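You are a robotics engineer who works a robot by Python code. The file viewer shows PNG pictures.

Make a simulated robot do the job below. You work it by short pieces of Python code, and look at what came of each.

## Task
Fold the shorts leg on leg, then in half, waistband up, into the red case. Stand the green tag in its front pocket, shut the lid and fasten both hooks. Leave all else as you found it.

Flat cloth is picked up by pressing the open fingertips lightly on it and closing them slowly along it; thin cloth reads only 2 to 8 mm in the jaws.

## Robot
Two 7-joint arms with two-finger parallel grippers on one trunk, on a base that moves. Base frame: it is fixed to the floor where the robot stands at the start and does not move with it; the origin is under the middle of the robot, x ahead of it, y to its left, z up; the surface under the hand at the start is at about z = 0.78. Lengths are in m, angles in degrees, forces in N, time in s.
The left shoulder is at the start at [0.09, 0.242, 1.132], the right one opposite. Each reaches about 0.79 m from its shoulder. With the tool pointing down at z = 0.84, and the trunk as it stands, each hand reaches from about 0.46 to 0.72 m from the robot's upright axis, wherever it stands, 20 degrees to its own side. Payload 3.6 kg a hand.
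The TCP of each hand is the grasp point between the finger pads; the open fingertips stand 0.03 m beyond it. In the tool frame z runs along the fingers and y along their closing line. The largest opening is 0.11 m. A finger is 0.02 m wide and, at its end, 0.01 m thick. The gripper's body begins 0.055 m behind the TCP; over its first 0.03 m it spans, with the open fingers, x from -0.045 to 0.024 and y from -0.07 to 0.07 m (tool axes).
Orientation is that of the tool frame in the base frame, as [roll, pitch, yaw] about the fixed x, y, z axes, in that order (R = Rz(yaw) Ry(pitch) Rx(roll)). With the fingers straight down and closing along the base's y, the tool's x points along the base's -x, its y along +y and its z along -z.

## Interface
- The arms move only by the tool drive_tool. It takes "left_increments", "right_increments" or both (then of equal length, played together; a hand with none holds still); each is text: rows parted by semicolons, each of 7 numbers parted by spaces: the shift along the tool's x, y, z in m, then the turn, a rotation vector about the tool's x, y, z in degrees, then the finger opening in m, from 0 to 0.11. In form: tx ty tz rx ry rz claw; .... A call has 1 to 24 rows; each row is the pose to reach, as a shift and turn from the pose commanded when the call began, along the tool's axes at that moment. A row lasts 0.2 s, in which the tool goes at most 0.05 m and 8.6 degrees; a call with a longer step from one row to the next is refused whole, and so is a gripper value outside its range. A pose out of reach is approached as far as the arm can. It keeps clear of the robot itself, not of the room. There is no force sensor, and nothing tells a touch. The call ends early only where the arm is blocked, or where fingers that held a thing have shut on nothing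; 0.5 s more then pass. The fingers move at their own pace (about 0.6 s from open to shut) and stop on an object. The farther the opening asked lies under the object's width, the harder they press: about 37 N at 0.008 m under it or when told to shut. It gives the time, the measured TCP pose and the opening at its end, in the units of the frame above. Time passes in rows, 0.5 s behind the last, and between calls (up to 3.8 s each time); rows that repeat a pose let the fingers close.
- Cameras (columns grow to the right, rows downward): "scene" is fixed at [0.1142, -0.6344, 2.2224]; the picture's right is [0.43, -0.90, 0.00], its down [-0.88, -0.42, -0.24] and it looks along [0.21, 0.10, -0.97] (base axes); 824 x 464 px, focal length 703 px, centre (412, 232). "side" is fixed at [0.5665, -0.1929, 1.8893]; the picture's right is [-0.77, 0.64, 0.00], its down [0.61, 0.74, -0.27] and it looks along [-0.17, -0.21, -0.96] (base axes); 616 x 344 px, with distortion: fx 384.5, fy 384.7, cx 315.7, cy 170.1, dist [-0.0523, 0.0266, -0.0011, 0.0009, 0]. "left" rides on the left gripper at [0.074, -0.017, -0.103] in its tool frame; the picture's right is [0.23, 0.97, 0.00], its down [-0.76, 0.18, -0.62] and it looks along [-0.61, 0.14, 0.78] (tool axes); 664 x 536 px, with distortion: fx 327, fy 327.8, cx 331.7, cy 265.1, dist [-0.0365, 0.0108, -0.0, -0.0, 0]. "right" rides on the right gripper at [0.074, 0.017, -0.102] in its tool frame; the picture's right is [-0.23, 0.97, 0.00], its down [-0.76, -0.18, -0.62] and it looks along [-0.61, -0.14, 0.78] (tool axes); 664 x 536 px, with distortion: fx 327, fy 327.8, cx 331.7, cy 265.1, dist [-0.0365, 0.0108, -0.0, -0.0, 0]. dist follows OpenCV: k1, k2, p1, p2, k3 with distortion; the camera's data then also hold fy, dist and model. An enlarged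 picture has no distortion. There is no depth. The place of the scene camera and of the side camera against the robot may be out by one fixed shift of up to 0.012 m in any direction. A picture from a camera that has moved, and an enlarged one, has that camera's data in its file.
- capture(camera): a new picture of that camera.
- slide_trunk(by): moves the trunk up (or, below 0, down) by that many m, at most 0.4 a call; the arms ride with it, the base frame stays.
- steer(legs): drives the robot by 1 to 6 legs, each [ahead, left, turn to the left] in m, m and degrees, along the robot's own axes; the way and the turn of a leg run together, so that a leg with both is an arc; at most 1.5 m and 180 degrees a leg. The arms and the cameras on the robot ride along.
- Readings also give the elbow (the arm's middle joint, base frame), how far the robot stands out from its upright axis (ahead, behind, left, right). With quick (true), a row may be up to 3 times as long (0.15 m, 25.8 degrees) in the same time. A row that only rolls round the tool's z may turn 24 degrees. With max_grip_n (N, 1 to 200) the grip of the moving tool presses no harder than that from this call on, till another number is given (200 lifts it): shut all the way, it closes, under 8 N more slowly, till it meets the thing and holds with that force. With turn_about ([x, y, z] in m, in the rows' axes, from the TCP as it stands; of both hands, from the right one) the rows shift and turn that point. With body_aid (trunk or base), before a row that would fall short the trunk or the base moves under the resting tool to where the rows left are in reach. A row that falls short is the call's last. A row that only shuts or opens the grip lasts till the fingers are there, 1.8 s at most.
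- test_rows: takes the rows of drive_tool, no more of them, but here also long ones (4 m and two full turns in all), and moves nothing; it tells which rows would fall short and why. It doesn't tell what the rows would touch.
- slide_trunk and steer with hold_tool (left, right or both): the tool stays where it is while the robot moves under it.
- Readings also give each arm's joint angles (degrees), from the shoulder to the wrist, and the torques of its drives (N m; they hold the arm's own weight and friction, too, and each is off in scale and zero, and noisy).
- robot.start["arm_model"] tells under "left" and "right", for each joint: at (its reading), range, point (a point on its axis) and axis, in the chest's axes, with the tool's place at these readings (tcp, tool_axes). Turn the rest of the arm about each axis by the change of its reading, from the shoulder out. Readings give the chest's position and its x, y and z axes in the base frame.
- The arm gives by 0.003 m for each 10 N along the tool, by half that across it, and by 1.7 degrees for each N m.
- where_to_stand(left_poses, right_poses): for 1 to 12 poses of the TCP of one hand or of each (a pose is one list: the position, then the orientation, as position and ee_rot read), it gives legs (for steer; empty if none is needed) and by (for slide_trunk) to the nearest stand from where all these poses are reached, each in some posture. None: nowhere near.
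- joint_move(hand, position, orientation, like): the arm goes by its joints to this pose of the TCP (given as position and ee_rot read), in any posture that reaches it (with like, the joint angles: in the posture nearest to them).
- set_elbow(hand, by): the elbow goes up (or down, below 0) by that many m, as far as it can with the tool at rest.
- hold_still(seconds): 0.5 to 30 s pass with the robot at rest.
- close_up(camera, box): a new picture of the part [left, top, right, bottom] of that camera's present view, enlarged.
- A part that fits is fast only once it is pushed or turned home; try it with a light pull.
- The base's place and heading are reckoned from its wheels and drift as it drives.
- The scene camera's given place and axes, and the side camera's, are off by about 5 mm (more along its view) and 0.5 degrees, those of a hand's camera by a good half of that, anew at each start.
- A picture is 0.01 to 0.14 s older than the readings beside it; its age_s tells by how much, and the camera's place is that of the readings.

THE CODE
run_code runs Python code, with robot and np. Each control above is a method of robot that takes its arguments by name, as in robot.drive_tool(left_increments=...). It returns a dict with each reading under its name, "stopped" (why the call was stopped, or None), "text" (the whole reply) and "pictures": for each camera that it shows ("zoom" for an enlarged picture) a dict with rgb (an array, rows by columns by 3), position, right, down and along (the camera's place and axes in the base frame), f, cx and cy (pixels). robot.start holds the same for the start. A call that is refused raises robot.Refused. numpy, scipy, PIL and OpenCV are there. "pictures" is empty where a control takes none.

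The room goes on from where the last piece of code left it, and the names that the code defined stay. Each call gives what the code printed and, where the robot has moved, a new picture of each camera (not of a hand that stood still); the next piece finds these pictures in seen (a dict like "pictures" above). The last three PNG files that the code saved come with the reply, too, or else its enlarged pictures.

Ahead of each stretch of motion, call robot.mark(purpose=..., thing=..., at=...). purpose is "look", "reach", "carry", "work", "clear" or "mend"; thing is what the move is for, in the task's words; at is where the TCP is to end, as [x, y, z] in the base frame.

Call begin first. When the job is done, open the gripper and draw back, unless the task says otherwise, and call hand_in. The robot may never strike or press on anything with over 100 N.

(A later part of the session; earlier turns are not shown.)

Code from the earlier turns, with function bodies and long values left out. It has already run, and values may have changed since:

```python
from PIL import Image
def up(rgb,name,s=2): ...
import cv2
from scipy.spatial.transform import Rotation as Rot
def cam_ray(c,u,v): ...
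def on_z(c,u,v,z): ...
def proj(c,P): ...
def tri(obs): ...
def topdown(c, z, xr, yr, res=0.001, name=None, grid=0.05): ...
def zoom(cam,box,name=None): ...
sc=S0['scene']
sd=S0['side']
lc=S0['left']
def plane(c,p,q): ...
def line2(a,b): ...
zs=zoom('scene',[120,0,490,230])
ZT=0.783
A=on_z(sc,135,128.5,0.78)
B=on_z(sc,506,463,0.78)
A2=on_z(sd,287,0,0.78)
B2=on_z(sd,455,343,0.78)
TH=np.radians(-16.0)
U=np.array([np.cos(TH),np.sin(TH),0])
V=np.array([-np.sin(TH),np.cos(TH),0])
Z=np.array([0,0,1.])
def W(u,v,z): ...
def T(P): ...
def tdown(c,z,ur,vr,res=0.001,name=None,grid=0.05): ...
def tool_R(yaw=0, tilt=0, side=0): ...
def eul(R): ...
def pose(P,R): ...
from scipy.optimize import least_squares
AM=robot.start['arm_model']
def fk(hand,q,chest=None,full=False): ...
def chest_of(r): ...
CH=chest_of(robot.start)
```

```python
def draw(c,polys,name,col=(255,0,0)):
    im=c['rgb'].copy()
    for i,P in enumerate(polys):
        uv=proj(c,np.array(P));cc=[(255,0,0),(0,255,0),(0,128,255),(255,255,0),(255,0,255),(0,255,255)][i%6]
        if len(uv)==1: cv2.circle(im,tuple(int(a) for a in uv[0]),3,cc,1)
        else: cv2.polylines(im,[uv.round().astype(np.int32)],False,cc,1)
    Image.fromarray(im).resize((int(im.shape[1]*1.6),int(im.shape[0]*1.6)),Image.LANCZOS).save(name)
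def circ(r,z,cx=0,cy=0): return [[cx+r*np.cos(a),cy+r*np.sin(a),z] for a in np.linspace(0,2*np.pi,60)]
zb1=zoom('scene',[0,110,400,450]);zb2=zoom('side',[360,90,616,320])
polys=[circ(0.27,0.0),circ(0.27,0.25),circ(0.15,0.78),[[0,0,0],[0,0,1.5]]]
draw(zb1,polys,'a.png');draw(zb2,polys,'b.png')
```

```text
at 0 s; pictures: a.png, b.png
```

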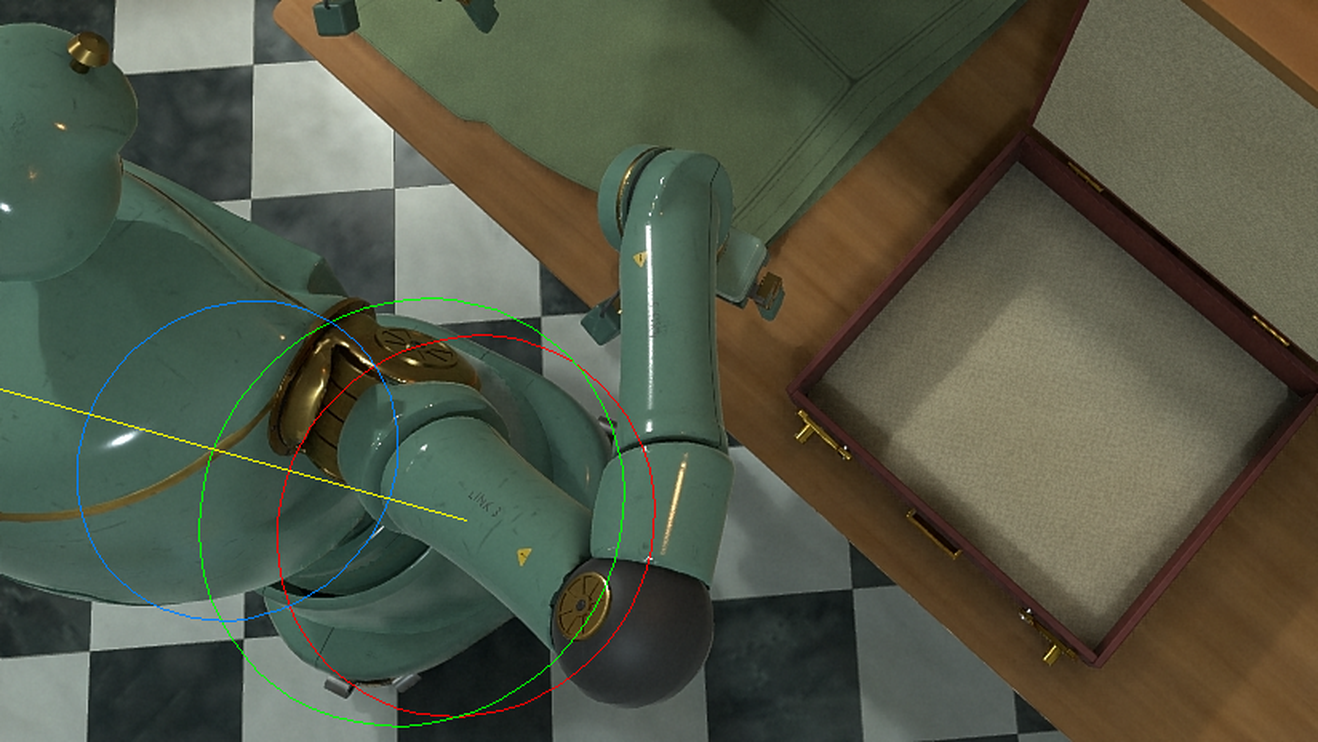

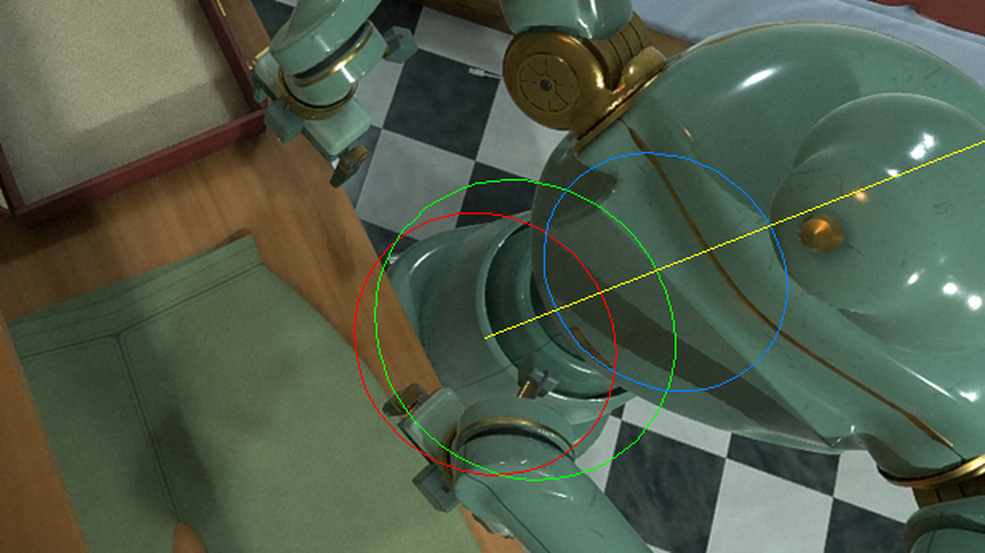

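```python
for p in [(320,257),(335,280),(250,215),(150,170),(137,100)]:
    print('scene',p,[on_z(zb1,p[0]/1.6,p[1]/1.6,z) for z in (0.85,0.95,1.05,1.3)])
for p in [(531,215),(533,270),(560,330),(640,390),(770,225)]:
    print('side',p,[on_z(zb2,p[0]/1.6,p[1]/1.6,z) for z in (0.85,0.95,1.05,1.3)])
z1=zoom('side',[200,290,300,344],'a.png')
z2=zoom('scene',[500,330,740,464],'b.png')
z3=zoom('side',[150,0,310,90],'c.png')
print(T(on_z(sd,248,342,1.38)))
```

```text
scene (320, 257) [array([ 0.1961, -0.0039,  0.85  ]), array([ 0.1901, -0.0499,  0.95  ]), array([ 0.1842, -0.0958,  1.05  ]), array([ 0.1693, -0.2107,  1.3   ])]
scene (335, 280) [array([ 0.1832, -0.0275,  0.85  ]), array([ 0.1781, -0.0717,  0.95  ]), array([ 0.1731, -0.1159,  1.05  ]), array([ 0.1606, -0.2265,  1.3   ])]
scene (250, 215) [array([0.203 , 0.0753, 0.85  ]), array([0.1966, 0.0236, 0.95  ]), array([ 0.1901, -0.0282,  1.05  ]), array([ 0.1739, -0.1574,  1.3   ])]
scene (150, 170) [array([0.2006, 0.1824, 0.85  ]), array([0.1943, 0.1229, 0.95  ]), array([0.188 , 0.0634, 1.05  ]), array([ 0.1722, -0.0854,  1.3   ])]
scene (137, 100) [array([0.2544, 0.2305, 0.85  ]), array([0.2442, 0.1674, 0.95  ]), array([0.234 , 0.1044, 1.05  ]), array([ 0.2084, -0.0531,  1.3   ])]
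side (531, 215) [array([ 0.1111, -0.156 ,  0.85  ]), array([ 0.1549, -0.1596,  0.95  ]), array([ 0.1987, -0.1631,  1.05  ]), array([ 0.3083, -0.172 ,  1.3   ])]
side (533, 270) [array([ 0.1561, -0.1076,  0.85  ]), array([ 0.1956, -0.1159,  0.95  ]), array([ 0.235 , -0.1241,  1.05  ]), array([ 0.3338, -0.1446,  1.3   ])]
side (560, 330) [array([ 0.1816, -0.0386,  0.85  ]), array([ 0.2187, -0.0534,  0.95  ]), array([ 0.2557, -0.0683,  1.05  ]), array([ 0.3483, -0.1054,  1.3   ])]
side (640, 390) [array([0.1604, 0.066 , 0.85  ]), array([0.1995, 0.0411, 0.95  ]), array([0.2385, 0.0162, 1.05  ]), array([ 0.3362, -0.0461,  1.3   ])]
side (770, 225) [array([-0.0977,  0.0322,  0.85  ]), array([-0.0338,  0.0105,  0.95  ]), array([ 0.0301, -0.0111,  1.05  ]), array([ 0.1899, -0.0653,  1.3   ])]
[0.7059 0.0091 1.38  ]
at 0 s; pictures: a.png, b.png, c.png
```

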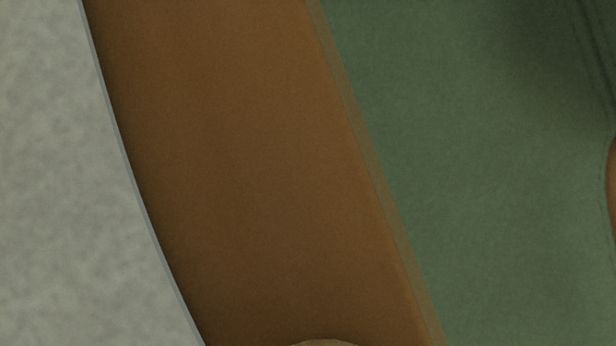

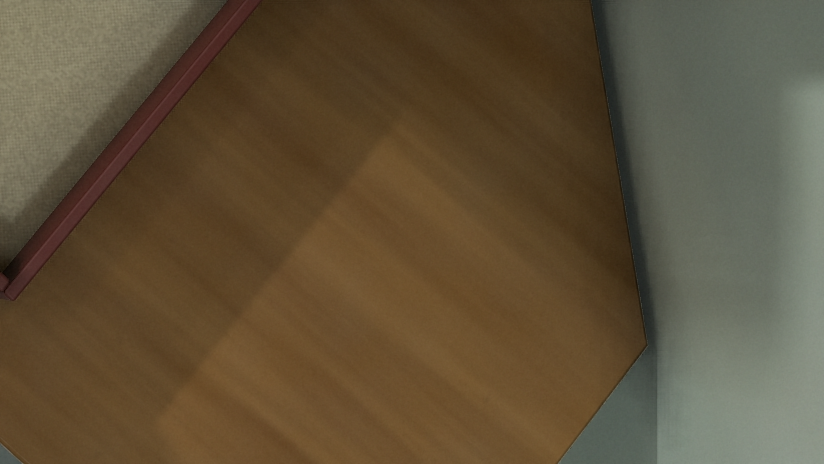

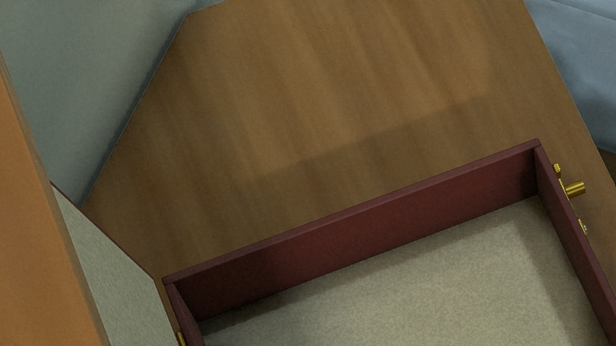

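```python
tdown(sc,0.0,(-0.7,1.3),(-1.6,1.0),0.0025,'a.png',0.1)
tdown(sd,0.0,(-0.9,1.1),(-1.9,0.7),0.0025,'b.png',0.1)
up(lc['rgb'],'c.png',2)
print('wheels',on_z(zb1,370/1.6,685/1.6,0.07),on_z(zb1,610/1.6,430/1.6,0.07),on_z(zb2,392/1.6,262/1.6,0.07))
for p in [(477,214),(531,246),(572,289),(664,225),(664,490),(580,300),(664,290)]:
    print(p,T(on_z(lc,*p,0.0)))
```

```text
wheels [-0.2451 -0.0112  0.07  ] [ 0.2004 -0.1423  0.07  ] [ 0.0583 -0.2388  0.07  ]
(477, 214) [0.6342 0.8571 0.    ]
(531, 246) [0.6332 1.1809 0.    ]
(572, 289) [0.7081 1.5705 0.    ]
(664, 225) [0.2777 1.5887 0.    ]
(664, 490) [2.0995 5.0878 0.    ]
(580, 300) [0.7364 1.6744 0.    ]
(664, 290) [0.4848 1.9834 0.    ]
at 0 s; pictures: a.png, b.png, c.png
```

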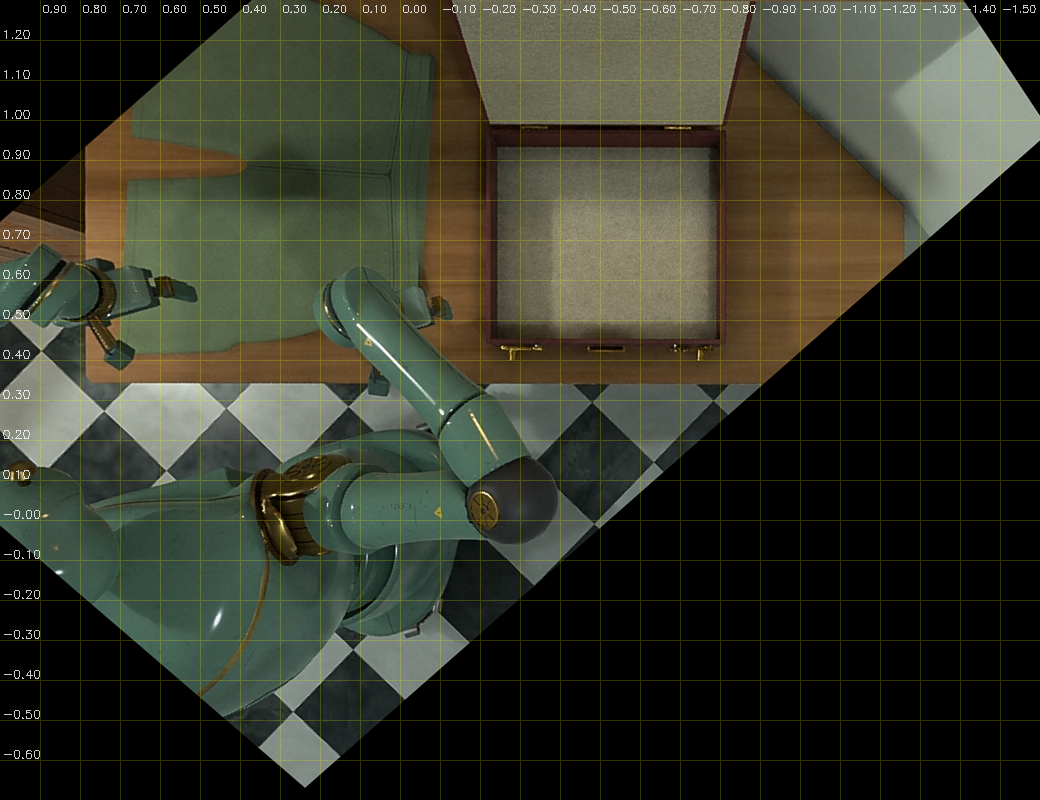

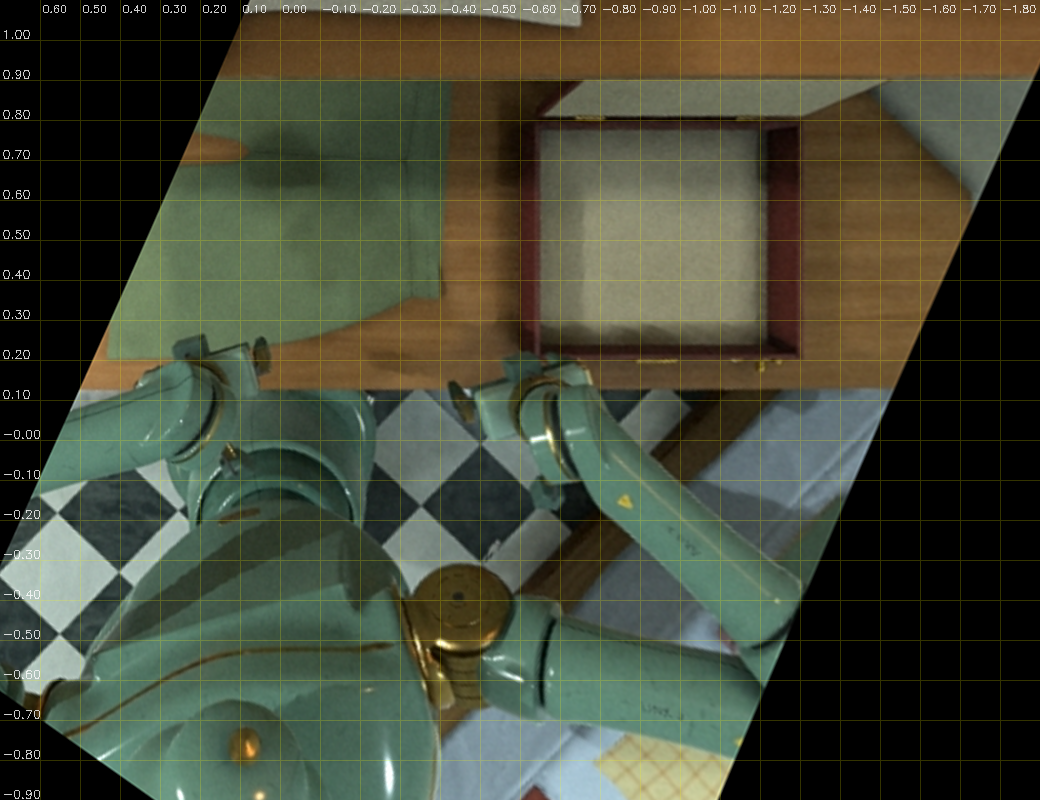

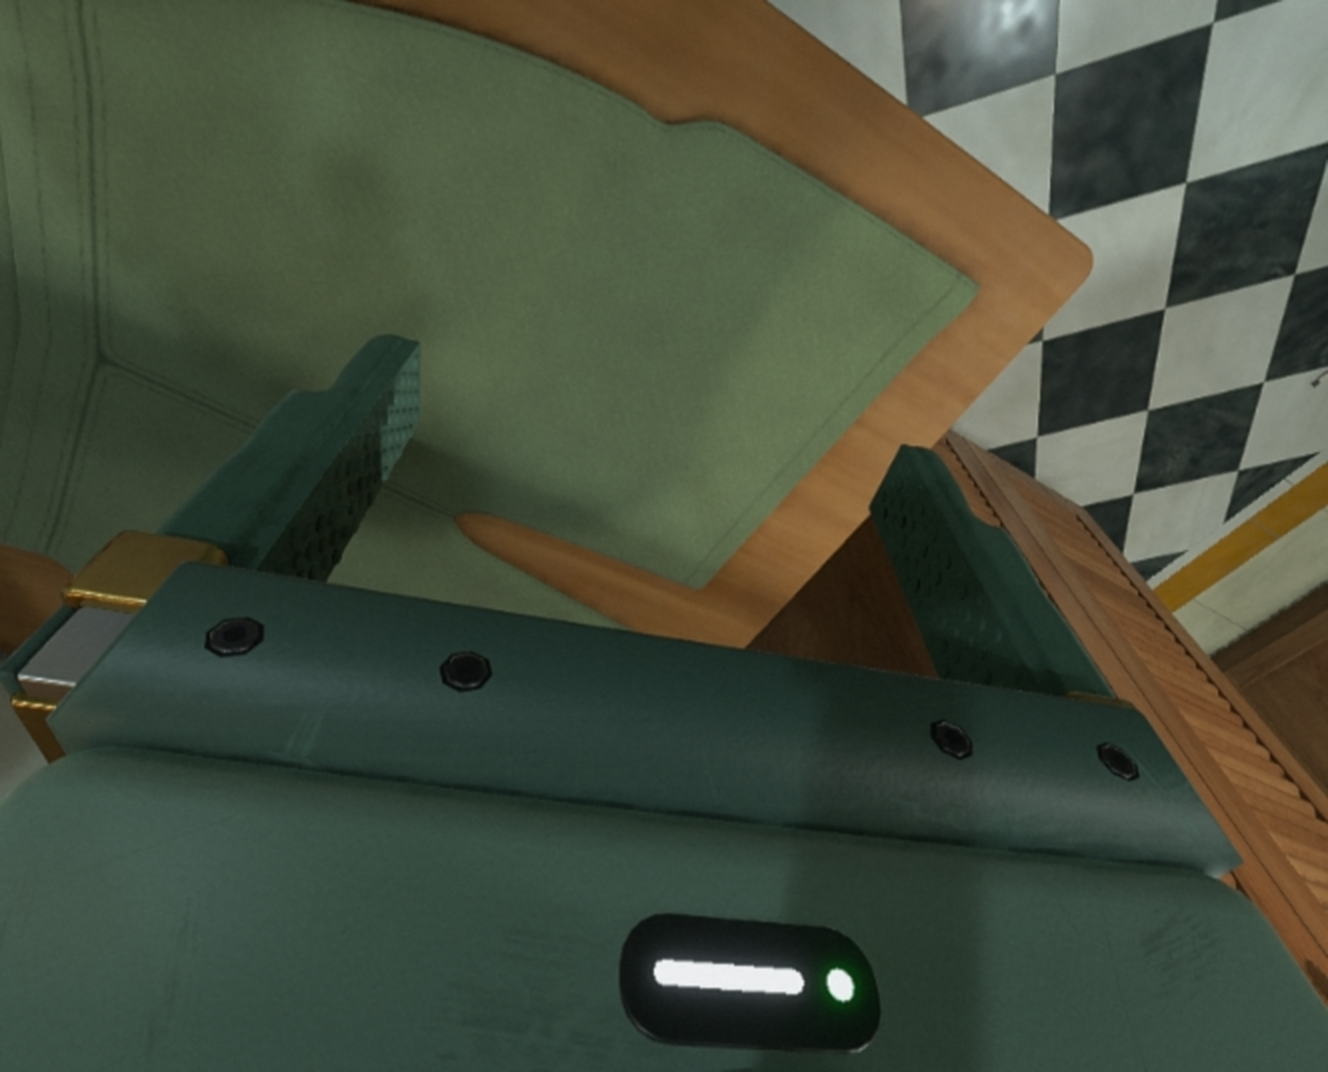

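```python
CH0=chest_of(robot.start)
def chest_at(ub,vb,head,dz):
    # head relative to table's u
    Rz=Rot.from_euler('z',TH+np.radians(head)).as_matrix()
    return W(ub,vb,dz)+Rz@CH0[0],Rz@CH0[1]
def ik(hand,P,R,q0,chest=None,w=0.0003):
    lo,hi=np.array(AM[hand]['range']).T
    q0=np.clip(np.array(q0,float),lo+1e-3,hi-1e-3)
    def res(q):
        p,r=fk(hand,q,chest)
        return np.r_[(p-P),0.2*Rot.from_matrix(r@R.T).as_rotvec(),w*np.radians(q-q0)]
    s=least_squares(res,q0,bounds=(lo,hi),x_scale=50,max_nfev=60)
    e=res(s.x);return s.x,np.linalg.norm(e[:3]),np.degrees(np.linalg.norm(e[3:6])/0.2)
def tip2tcp(tip,R): return np.array(tip)-0.03*R[:,2]
for ub,head,dz in [(0.085,-16,-0.12),(0.085,-16,-0.16),(0.095,-18,-0.14),(0.11,-18,-0.08)]:
    ch=chest_at(ub,0,head,dz);print(ub,head,dz)
    for h,tip in(('left',(0.985,0.19)),('right',(0.838,-0.232))):
        for tilt in(35,45):
            R=tool_R(-4,tilt);P=tip2tcp(W(*tip,0.787),R)
            q,e,a=ik(h,P,R,[70,20,-30,30,-90,40,-120],ch)
            sh=fk(h,q,ch,True)[2][1];wr=P-0.19*R[:,2]
            print(' ',h,tilt,q.round(),round(e,4),round(a,1),'wrist dist',np.linalg.norm(wr-sh).round(3))
```

```text
0.085 -16 -0.12
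  left 35 [ 103.   27. -119.   29.  -90.   47. -172.] 0.016 4.8 wrist dist 0.622
  left 45 [  96.   29.  -97.   29. -109.   44. -172.] 0.0 0.0 wrist dist 0.595
  right 35 [ 101.  -11. -119.   19.  -90.   54. -172.] 0.0049 1.2 wrist dist 0.609
  right 45 [  93.    0.  -87.   41. -140.   56. -154.] 0.0 0.0 wrist dist 0.583
0.085 -16 -0.16
  left 35 [ 108.   28. -121.   31.  -90.   50. -172.] 0.0156 5.1 wrist dist 0.621
  left 45 [ 101.   31.  -98.   33. -111.   49. -172.] 0.0 0.0 wrist dist 0.592
  right 35 [ 106.  -10. -118.   22.  -90.   58. -172.] 0.0045 1.2 wrist dist 0.608
  right 45 [  97.    1.  -87.   43. -138.   60. -156.] 0.0 0.0 wrist dist 0.579
0.095 -18 -0.14
  left 35 [ 107.   32. -121.   35.  -90.   50. -172.] 0.0079 2.8 wrist dist 0.604
  left 45 [  93.   39.  -82.   45. -130.   53. -166.] 0.0 0.0 wrist dist 0.576
  right 35 [ 104.  -13. -119.   21.  -90.   56. -172.] 0.0039 1.0 wrist dist 0.607
  right 45 [  95.   -1.  -88.   43. -139.   58. -154.] 0.0 0.0 wrist dist 0.58
0.11 -18 -0.08
  left 35 [ 101.   32. -118.   34.  -90.   46. -172.] 0.0021 0.7 wrist dist 0.594
  left 45 [  87.   41.  -83.   49. -133.   47. -157.] 0.0 0.0 wrist dist 0.57
  right 35 [  91.   -9.  -85.   26. -132.   61. -170.] 0.0 0.0 wrist dist 0.598
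  right 45 [  89.    1.  -88.   47. -146.   55. -148.] 0.0 0.0 wrist dist 0.573
at 0 s; pictures: none, as the robot has not moved
```

```python
from scipy.interpolate import PchipInterpolator, CubicSpline
from scipy.spatial.transform import Slerp
ST={'r':robot.start};CMD={}
def meas(h,r=None):
    r=r or ST['r'];return np.array(r[h+'_position']),Rot.from_euler('xyz',r[h+'_ee_rot'],degrees=True).as_matrix()
def upd(r,reset=()):
    global CH
    ST['r']=r;CH=chest_of(r)
    for h in reset: CMD[h]=meas(h,r)+(CMD[h][2] if h in CMD else r[h+'_grip_width'],)
def show(r=None):
    r=r or ST['r'];print('t',r['time'],'stopped',r['stopped'])
    for h in('left','right'):
        P,R=meas(h,r);print(h,'tcp',T(P),'tip',T(P+0.03*R[:,2]),'z',T(R[:,2]).round(2),'y',T(R[:,1]).round(2),'grip',r[h+'_grip_width'],'err',(T(P-CMD[h][0])*1000).round(1),'\n   q',r[h+'_joint angles'],'elbow',T(r[h+'_elbow']),'tq',r[h+'_joint torques'])
    b=r['robot x, y, heading'];print('base',T([b[0],b[1],0])[:2],b[2]-np.degrees(TH),'chest',T(r['chest position']),r['trunk travel left (down, up)'])
upd(robot.start,('left','right'))
def leg_to(ub,vb,head):
    b=ST['r']['robot x, y, heading'];d=W(ub,vb,0)[:2]-np.array(b[:2]);th=np.degrees(TH)+head-b[2]
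    a=np.radians(b[2]+th/2);k=1/np.sinc(np.radians(th)/2/np.pi)
    return [float(k*(d[0]*np.cos(a)+d[1]*np.sin(a))),float(k*(-d[0]*np.sin(a)+d[1]*np.cos(a))),float(th)]
leg=leg_to(0.11,0,-18);print(leg)
robot.mark(purpose='reach',thing='shorts',at=[float(a) for a in W(0.963,0.19,0.81)])
r=robot.steer(legs=[leg]);upd(r,('left','right'));show();print(r['text'])
```

```text
[0.11180406001171435, 0.0024257470502828207, -33.9]
t 2.2 stopped None
left tcp [ 0.4846 -0.1728  1.0554] tip [ 0.4847 -0.173   1.0254] z [ 0. -0. -1.] y [ 0.3   0.95 -0.  ] grip 0.11 err [0. 0. 0.] 
   q [122.7, 4.1, -91.7, 95.2, -102.9, 106.4, -123.3] elbow [0.5455 0.1116 1.245 ] tq [13.2, 1.41, 7.83, -0.76, 0.09, 0.01, -0.21]
right tcp [ 0.2808 -0.4453  1.0348] tip [ 0.2807 -0.4453  1.0048] z [-0.  0. -1.] y [0.31 0.95 0.  ] grip 0.11 err [0. 0. 0.] 
   q [33.6, 127.3, -18.2, 139.8, -84.2, 82.9, -172.3] elbow [ 0.0073 -0.486   1.3109] tq [2.95, 7.29, 6.04, -2.95, 0.09, 0.06, -0.03]
base [0.1111 0.0038] -17.5 chest [ 0.1785 -0.0205  1.1359] [-0.249, 0.514]
time: 2.2
left_position: [0.4182, -0.2997, 1.0554]
left_ee_rot: [-179.8, 0.3, 146.7]
left_grip_width: 0.11
left_joint angles: [122.7, 4.1, -91.7, 95.2, -102.9, 106.4, -123.3]
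left_joint torques: [13.2, 1.41, 7.83, -0.76, 0.09, 0.01, -0.21]
left_elbow: [0.5551, -0.0431, 1.245]
right_position: [0.1472, -0.5055, 1.0348]
right_ee_rot: [179.9, -0.2, 146.1]
right_grip_width: 0.11
right_joint angles: [33.6, 127.3, -18.2, 139.8, -84.2, 82.9, -172.3]
right_joint torques: [2.95, 7.29, 6.04, -2.95, 0.09, 0.06, -0.03]
right_elbow: [-0.1269, -0.4692, 1.3109]
trunk travel left (down, up): [-0.249, 0.514]
robot x, y, heading: [0.1078, -0.027, -33.5]
stands out: [0.47, 0.3, 0.3, 0.57]
chest position: [0.1659, -0.0689, 1.1359]
chest axes: [[0.8189, -0.5389, -0.1975], [0.5497, 0.8353, 0.0003], [0.1649, -0.1088, 0.9803]]
at 2 s; pictures: scene, right, left, side
```

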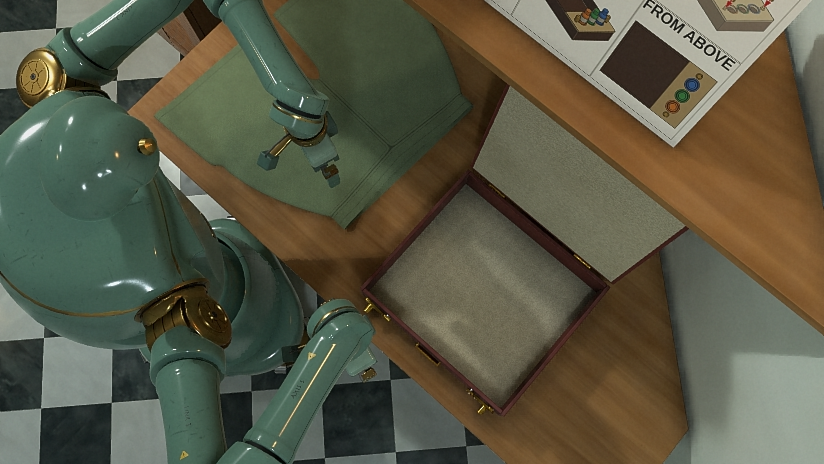

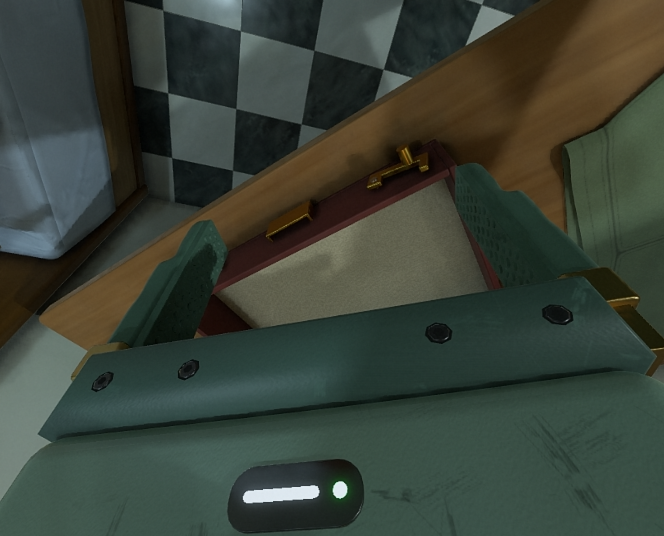

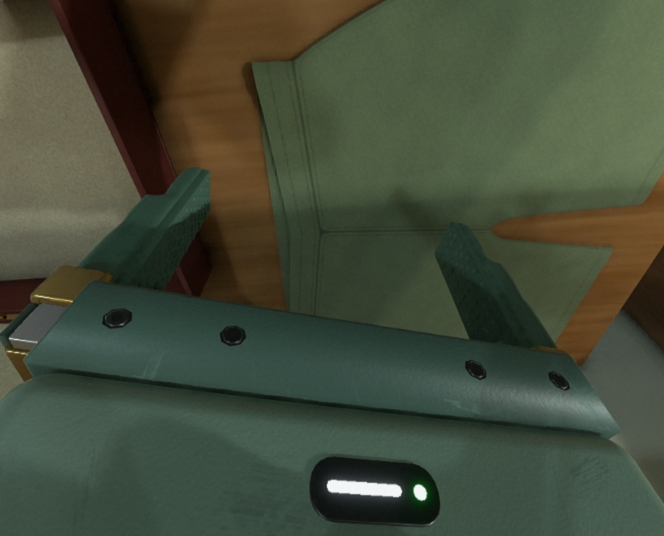

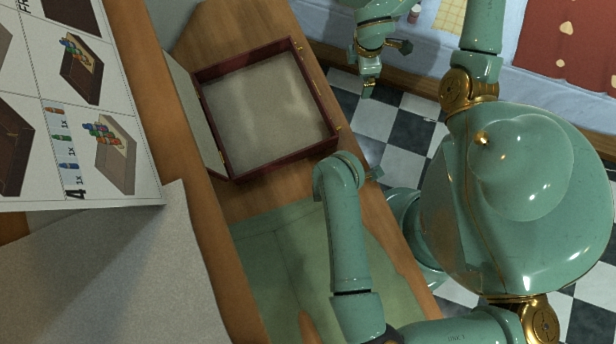

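```python
S1=dict(seen)
h1=zoom('right',[350,120,470,215],'a.png')
p1=zoom('right',[230,170,350,265],'b.png')
zs1=zoom('scene',[120,0,490,240]);tdown(zs1,ZT,(0.3,1.05),(-0.4,0.35),0.00075,'c.png')
```

```text
at 2 s; pictures: a.png, b.png, c.png
```

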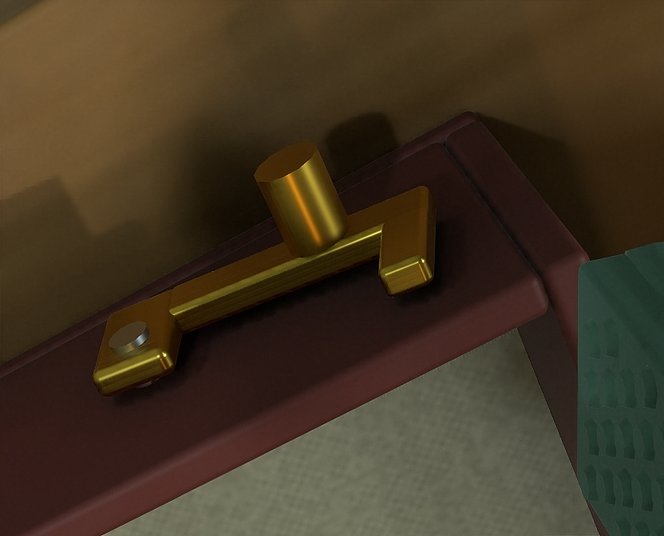

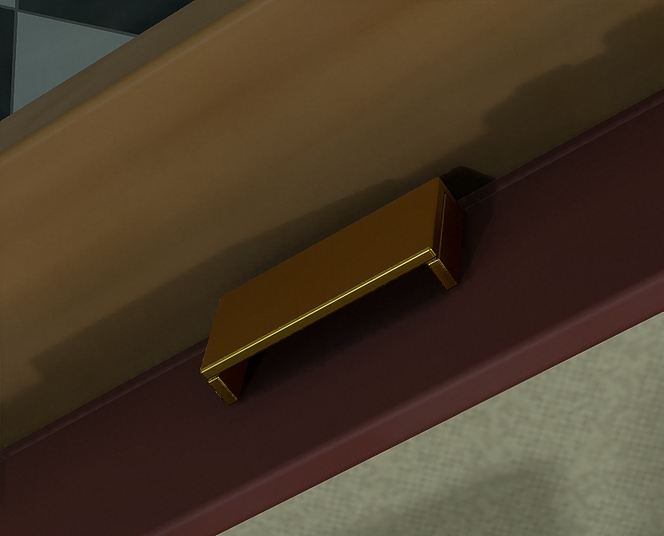

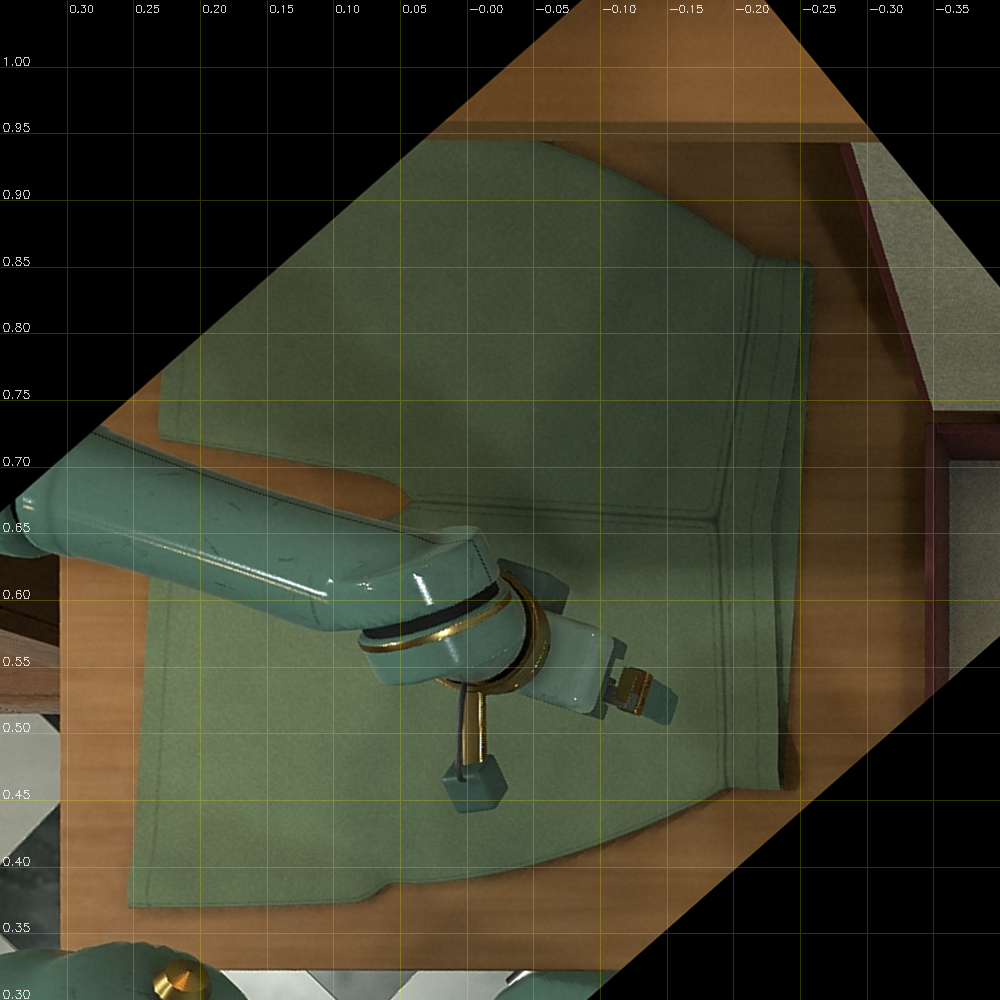

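```python
def path(h,keys,ease=True):
    # keys: list of (nrows,P,R,g)
    P0,R0,g0=CMD[h];ts=np.cumsum([0]+[k[0] for k in keys]).astype(float)
    Ps=np.array([P0]+[k[1] for k in keys]);Rs=[R0]+[k[2] for k in keys];gs=[g0]+[k[3] for k in keys]
    t=np.arange(1,ts[-1]+1)
    Pi=T(Ps)
    Pt=PchipInterpolator(ts,Pi)(t) if len(keys)>1 else Pi[0]+np.outer(t/ts[-1],Pi[1]-Pi[0])
    Rt=Slerp(ts,Rot.from_matrix(Rs))(t).as_matrix();gt=np.interp(t,ts,gs)
    return [(W(*p),R,float(g)) for p,R,g in zip(Pt,Rt,gt)]
def rows(h,pth,base=None):
    P0,R0=(base or CMD[h])[:2];out=[]
    for P,R,g in pth:
        d=R0.T@(P-P0);rv=Rot.from_matrix(R0.T@R).as_rotvec(degrees=True)
        out.append('%.5f %.5f %.5f %.3f %.3f %.3f %.4f'%(*d,*rv,min(max(g,0),0.11)))
    return '; '.join(out)
def steps(h,pth):
    a=[CMD[h]]+list(pth)
    return max(np.linalg.norm(p[0]-q[0]) for p,q in zip(a,a[1:])).round(4),max(np.degrees(Rot.from_matrix(p[1].T@q[1]).magnitude()) for p,q in zip(a,a[1:])).round(2)
def test(left=None,right=None):
    kw={}
    for h,p in(('left',left),('right',right)):
        if p is not None:
            print(h,len(p),steps(h,p))
            if len(p)>24: p=[p[int(round(i))] for i in np.linspace(0,len(p)-1,24)]
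            kw[h+'_increments']=rows(h,p)
    r=robot.test_rows(**kw);print(r['text']);return r
def drive(left=None,right=None,quiet=False,**opt):
    n=len(left if left is not None else right);i=0
    nch=int(np.ceil(n/24));size=int(np.ceil(n/nch))
    while i<n:
        kw=dict(opt)
        for h,p in(('left',left),('right',right)):
            if p is not None: kw[h+'_increments']=rows(h,p[i:i+size])
        r=robot.drive_tool(**kw);upd(r)
        for h,p in(('left',left),('right',right)):
            if p is not None:
                CMD[h]=p[i:i+size][-1]
                if r['stopped']: CMD[h]=meas(h,r)+(CMD[h][2],)
        i+=size
        if r['stopped']: print('STOPPED',r['stopped'],r['text'][:600]);break
    if not quiet: show()
    return r
def K(n,tip,R,g): return (n,tip2tcp(W(*tip),R),R,g)
def mark(p,t,P): robot.mark(purpose=p,thing=t,at=[float(a) for a in P])
Rg=tool_R(-4,45)
pl=path('left',[K(8,(0.68,0.05,0.99),tool_R(-10,22),0.085),K(8,(0.90,0.19,0.89),Rg,0.06)])
pr=path('right',[K(8,(0.52,-0.31,0.99),tool_R(-10,22),0.085),K(8,(0.76,-0.225,0.89),Rg,0.06)])
test(pl,pr)
pl2=pl+[(tip2tcp(W(0.985,0.19,0.787),Rg),Rg,0.06)];pr2=pr+[(tip2tcp(W(0.84,-0.225,0.787),Rg),Rg,0.06)]
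_=test(pl2,pr2)
```

```text
left 16 (np.float64(0.0394), np.float64(2.97))
right 16 (np.float64(0.0352), np.float64(2.97))
right hand would fall short: row 12, 13, 14, 15, 16 (row 12: joint 1, 2 at its end (1 is at the shoulder); short by 0.008 m and 1.0 degrees; another posture of the arm reaches the last pose; with body_aid the robot looks for a place from which the rows are in reach)
left 17 (np.float64(0.1335), np.float64(2.97))
right 17 (np.float64(0.1304), np.float64(2.97))
right hand would fall short: row 12, 13, 14, 15, 16, 17 (row 12: joint 1, 2 at its end (1 is at the shoulder); short by 0.008 m and 1.0 degrees; another posture of the arm reaches the last pose; with body_aid the robot looks for a place from which the rows are in reach)
at 2 s; pictures: scene, side
```

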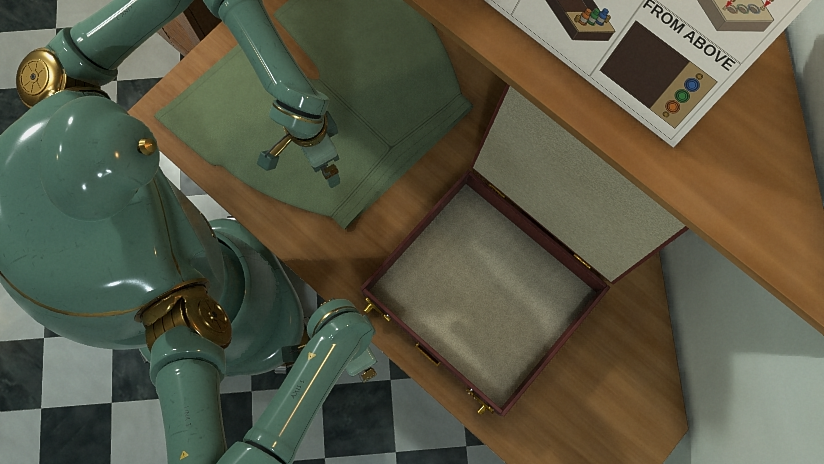

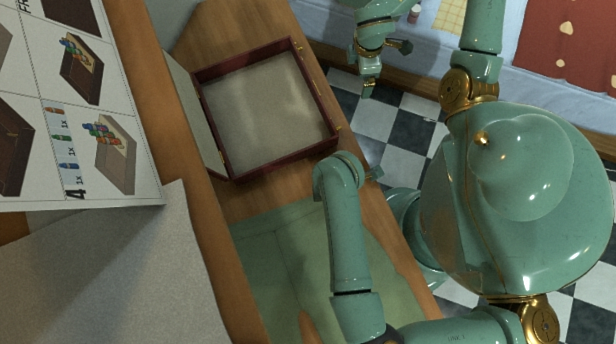

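```python
def TR(yaw=0,tilt=0,roll=0,side=0):
    # roll: counter-clockwise seen from behind/above the tool
    return tool_R(yaw,tilt,side)@Rot.from_euler('z',-roll,degrees=True).as_matrix()
Rg=TR(-4,45,180)
def mk(h,mid,end,sg,n=8):
    return path(h,[K(n,mid[0],TR(-14,12,60*sg),0.09),K(n,mid[1],TR(-9,28,120*sg),0.075),K(n,end,Rg,0.06)])
pl=mk('left',[(0.60,-0.02,1.0),(0.76,0.12,0.96)],(0.92,0.19,0.89),1)
for mid in ([(0.42,-0.38,1.0),(0.60,-0.28,0.96)],[(0.45,-0.44,0.97),(0.62,-0.30,0.93)],[(0.40,-0.30,0.94),(0.60,-0.23,0.90)],[(0.42,-0.25,1.05),(0.62,-0.2,1.0)]):
    pr=mk('right',mid,(0.78,-0.225,0.89),-1)
    test(pl,pr)
```

```text
left 24 (np.float64(0.0279), np.float64(8.31))
right 24 (np.float64(0.0271), np.float64(7.29))
left hand would fall short: row 23 (row 23: joint 7 at its end (1 is at the shoulder); short by 0.015 m and 213.0 degrees; another posture of the arm reaches the last pose; with body_aid the robot looks for a place from which the rows are in reach)
right hand would fall short: row 18, 19, 20, 21, 22, 23, 24 (row 18: joint 1, 2 at its end (1 is at the shoulder); short by 0.013 m and 4.0 degrees; another posture of the arm reaches the last pose; with body_aid the robot looks for a place from which the rows are in reach)
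left 24 (np.float64(0.0279), np.float64(8.31))
right 24 (np.float64(0.0314), np.float64(7.29))
left hand would fall short: row 23 (row 23: joint 7 at its end (1 is at the shoulder); short by 0.015 m and 213.0 degrees; another posture of the arm reaches the last pose; with body_aid the robot looks for a place from which the rows are in reach)
right hand would fall short: row 18, 19, 20, 21, 22, 23, 24 (row 18: joint 1, 2 at its end (1 is at the shoulder); short by 0.02 m and 6.0 degrees; another posture of the arm reaches the last pose; with body_aid the robot looks for a place from which the rows are in reach)
left 24 (np.float64(0.0279), np.float64(8.31))
right 24 (np.float64(0.0282), np.float64(7.29))
left hand would fall short: row 23 (row 23: joint 7 at its end (1 is at the shoulder); short by 0.015 m and 213.0 degrees; another posture of the arm reaches the last pose; with body_aid the robot looks for a place from which the rows are in reach)
right hand would fall short: row 2, 3, 4, 5, 6, 7, 8, 9, 10, 15, 16, 17, 18, 19, 20, 21, 22, 23, 24 (row 2: joint 4 at its end (1 is at the shoulder); short by 0.016 m and 4.0 degrees; another posture of the arm reaches the last pose; with body_aid the robot looks for a place from which the rows are in reach)
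left 24 (np.float64(0.0279), np.float64(8.31))
right 24 (np.float64(0.0374), np.float64(7.29))
left hand would fall short: row 23 (row 23: joint 7 at its end (1 is at the shoulder); short by 0.015 m and 213.0 degrees; another posture of the arm reaches the last pose; with body_aid the robot looks for a place from which the rows are in reach)
right hand would fall short: row 3, 13, 14, 15, 16, 17, 18, 19, 20, 21, 22, 23, 24 (row 3: joint 4 at its end (1 is at the shoulder); short by 0.012 m and 2.0 degrees; another posture of the arm reaches the last pose; with body_aid the robot looks for a place from which the rows are in reach)
at 2 s; pictures: scene, side
```

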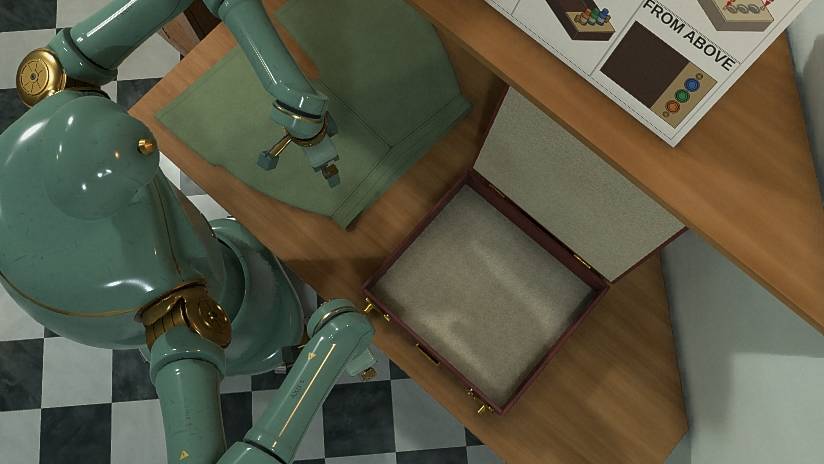

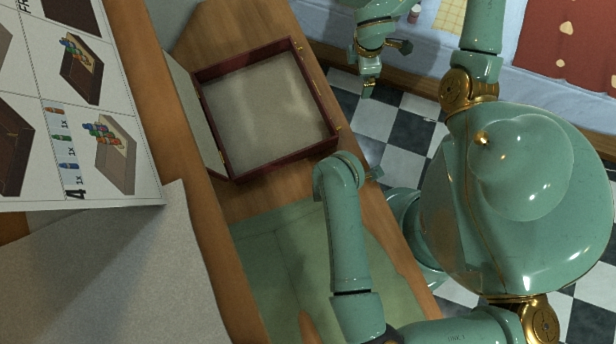

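```python
def rows(h,pth,base=None):
    P0,R0=(base or CMD[h])[:2];out=[];prev=np.zeros(3)
    for P,R,g in pth:
        d=R0.T@(P-P0);rv=Rot.from_matrix(R0.T@R).as_rotvec(degrees=True);n=np.linalg.norm(rv)
        if n>1e-6:
            alt=rv*(n-360)/n
            if np.linalg.norm(alt-prev)<np.linalg.norm(rv-prev): rv=alt
        prev=rv
        out.append('%.5f %.5f %.5f %.3f %.3f %.3f %.4f'%(*d,*rv,min(max(g,0),0.11)))
    return '; '.join(out)
def jpath(h,q0,q1,n=9,chest=None):
    for s in np.linspace(0,1,n):
        q=np.array(q0)*(1-s)+np.array(q1)*s;P,R,pts=fk(h,q,chest,True)
        cam=P+R@np.array([0.074,0,-0.103])
        print('%.2f'%s,'tip',T(P+0.03*R[:,2]).round(2),'cam',T(cam).round(2),'wrist',T(pts[5]).round(2),'elbow',T(pts[3]).round(2),'z',T(R[:,2]).round(2))
q0=ST['r']['right_joint angles']
Pr=tip2tcp(W(0.78,-0.225,0.89),Rg)
for seed in ([70,10,-60,60,-150,55,30],[60,20,-40,60,-170,55,20],[85,0,-88,60,-146,55,30],[60,10,-30,60,-60,-50,-60]):
    q,e,a=ik('right',Pr,Rg,seed);print(q.round(),round(e,4),round(a,2),T(fk('right',q,None,True)[2][3]))
    qg,e,a=ik('right',tip2tcp(W(0.84,-0.225,0.787),Rg),Rg,q);print('   grasp',qg.round(),round(e,4),round(a,2))
q,e,a=ik('right',Pr,Rg,[85,0,-88,60,-146,55,30]);jpath('right',q0,q)
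_=test(pl,None)
```

```text
[  84.   14.  -79.   76. -164.   74.   35.] 0.0 0.0 [ 0.3946 -0.3898  1.0449]
   grasp [  77.   -6.  -75.   32. -157.   46.   27.] 0.0 0.0
[  84.   14.  -79.   76. -164.   74.   35.] 0.0 0.0 [ 0.3946 -0.3898  1.0449]
   grasp [  77.   -6.  -75.   32. -157.   46.   27.] 0.0 0.0
[  91.   14.  -90.   76. -157.   68.   42.] 0.0 0.0 [ 0.4001 -0.3945  1.0743]
   grasp [  80.   -5.  -85.   32. -148.   43.   31.] 0.0 0.0
[  59.   -4.  -33.   76.   33.  -90. -131.] 0.0 0.0 [ 0.3682 -0.2958  0.9389]
   grasp [  71.   -9.  -48.   32.   30.  -50. -139.] 0.0 0.0
0.00 tip [ 0.28 -0.44  1.01] cam [ 0.21 -0.42  1.14] wrist [ 0.28 -0.44  1.23] elbow [ 0.01 -0.49  1.31] z [-0.  0. -1.]
0.12 tip [ 0.33 -0.48  0.98] cam [ 0.26 -0.43  1.11] wrist [ 0.29 -0.5   1.2 ] elbow [ 0.01 -0.53  1.24] z [ 0.19  0.07 -0.98]
0.25 tip [ 0.39 -0.5   0.95] cam [ 0.33 -0.45  1.08] wrist [ 0.32 -0.53  1.16] elbow [ 0.03 -0.55  1.17] z [ 0.32  0.12 -0.94]
0.38 tip [ 0.45 -0.5   0.91] cam [ 0.41 -0.45  1.05] wrist [ 0.37 -0.53  1.11] elbow [ 0.08 -0.57  1.11] z [ 0.4   0.15 -0.91]
0.50 tip [ 0.52 -0.48  0.88] cam [ 0.5  -0.44  1.02] wrist [ 0.43 -0.51  1.07] elbow [ 0.14 -0.56  1.07] z [ 0.44  0.16 -0.88]
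0.62 tip [ 0.6  -0.43  0.85] cam [ 0.58 -0.41  1.  ] wrist [ 0.49 -0.46  1.04] elbow [ 0.21 -0.54  1.04] z [ 0.47  0.15 -0.87]
0.75 tip [ 0.67 -0.37  0.85] cam [ 0.65 -0.36  1.  ] wrist [ 0.55 -0.39  1.03] elbow [ 0.29 -0.51  1.04] z [ 0.52  0.1  -0.85]
0.88 tip [ 0.73 -0.3   0.86] cam [ 0.71 -0.29  1.01] wrist [ 0.6  -0.31  1.03] elbow [ 0.35 -0.46  1.05] z [ 0.59  0.03 -0.81]
1.00 tip [ 0.78 -0.23  0.89] cam [ 0.74 -0.22  1.04] wrist [ 0.62 -0.21  1.05] elbow [ 0.4  -0.39  1.07] z [ 0.71 -0.05 -0.71]
left 24 (np.float64(0.0279), np.float64(8.31))
every row is in reach
at 2 s; pictures: scene, side
```

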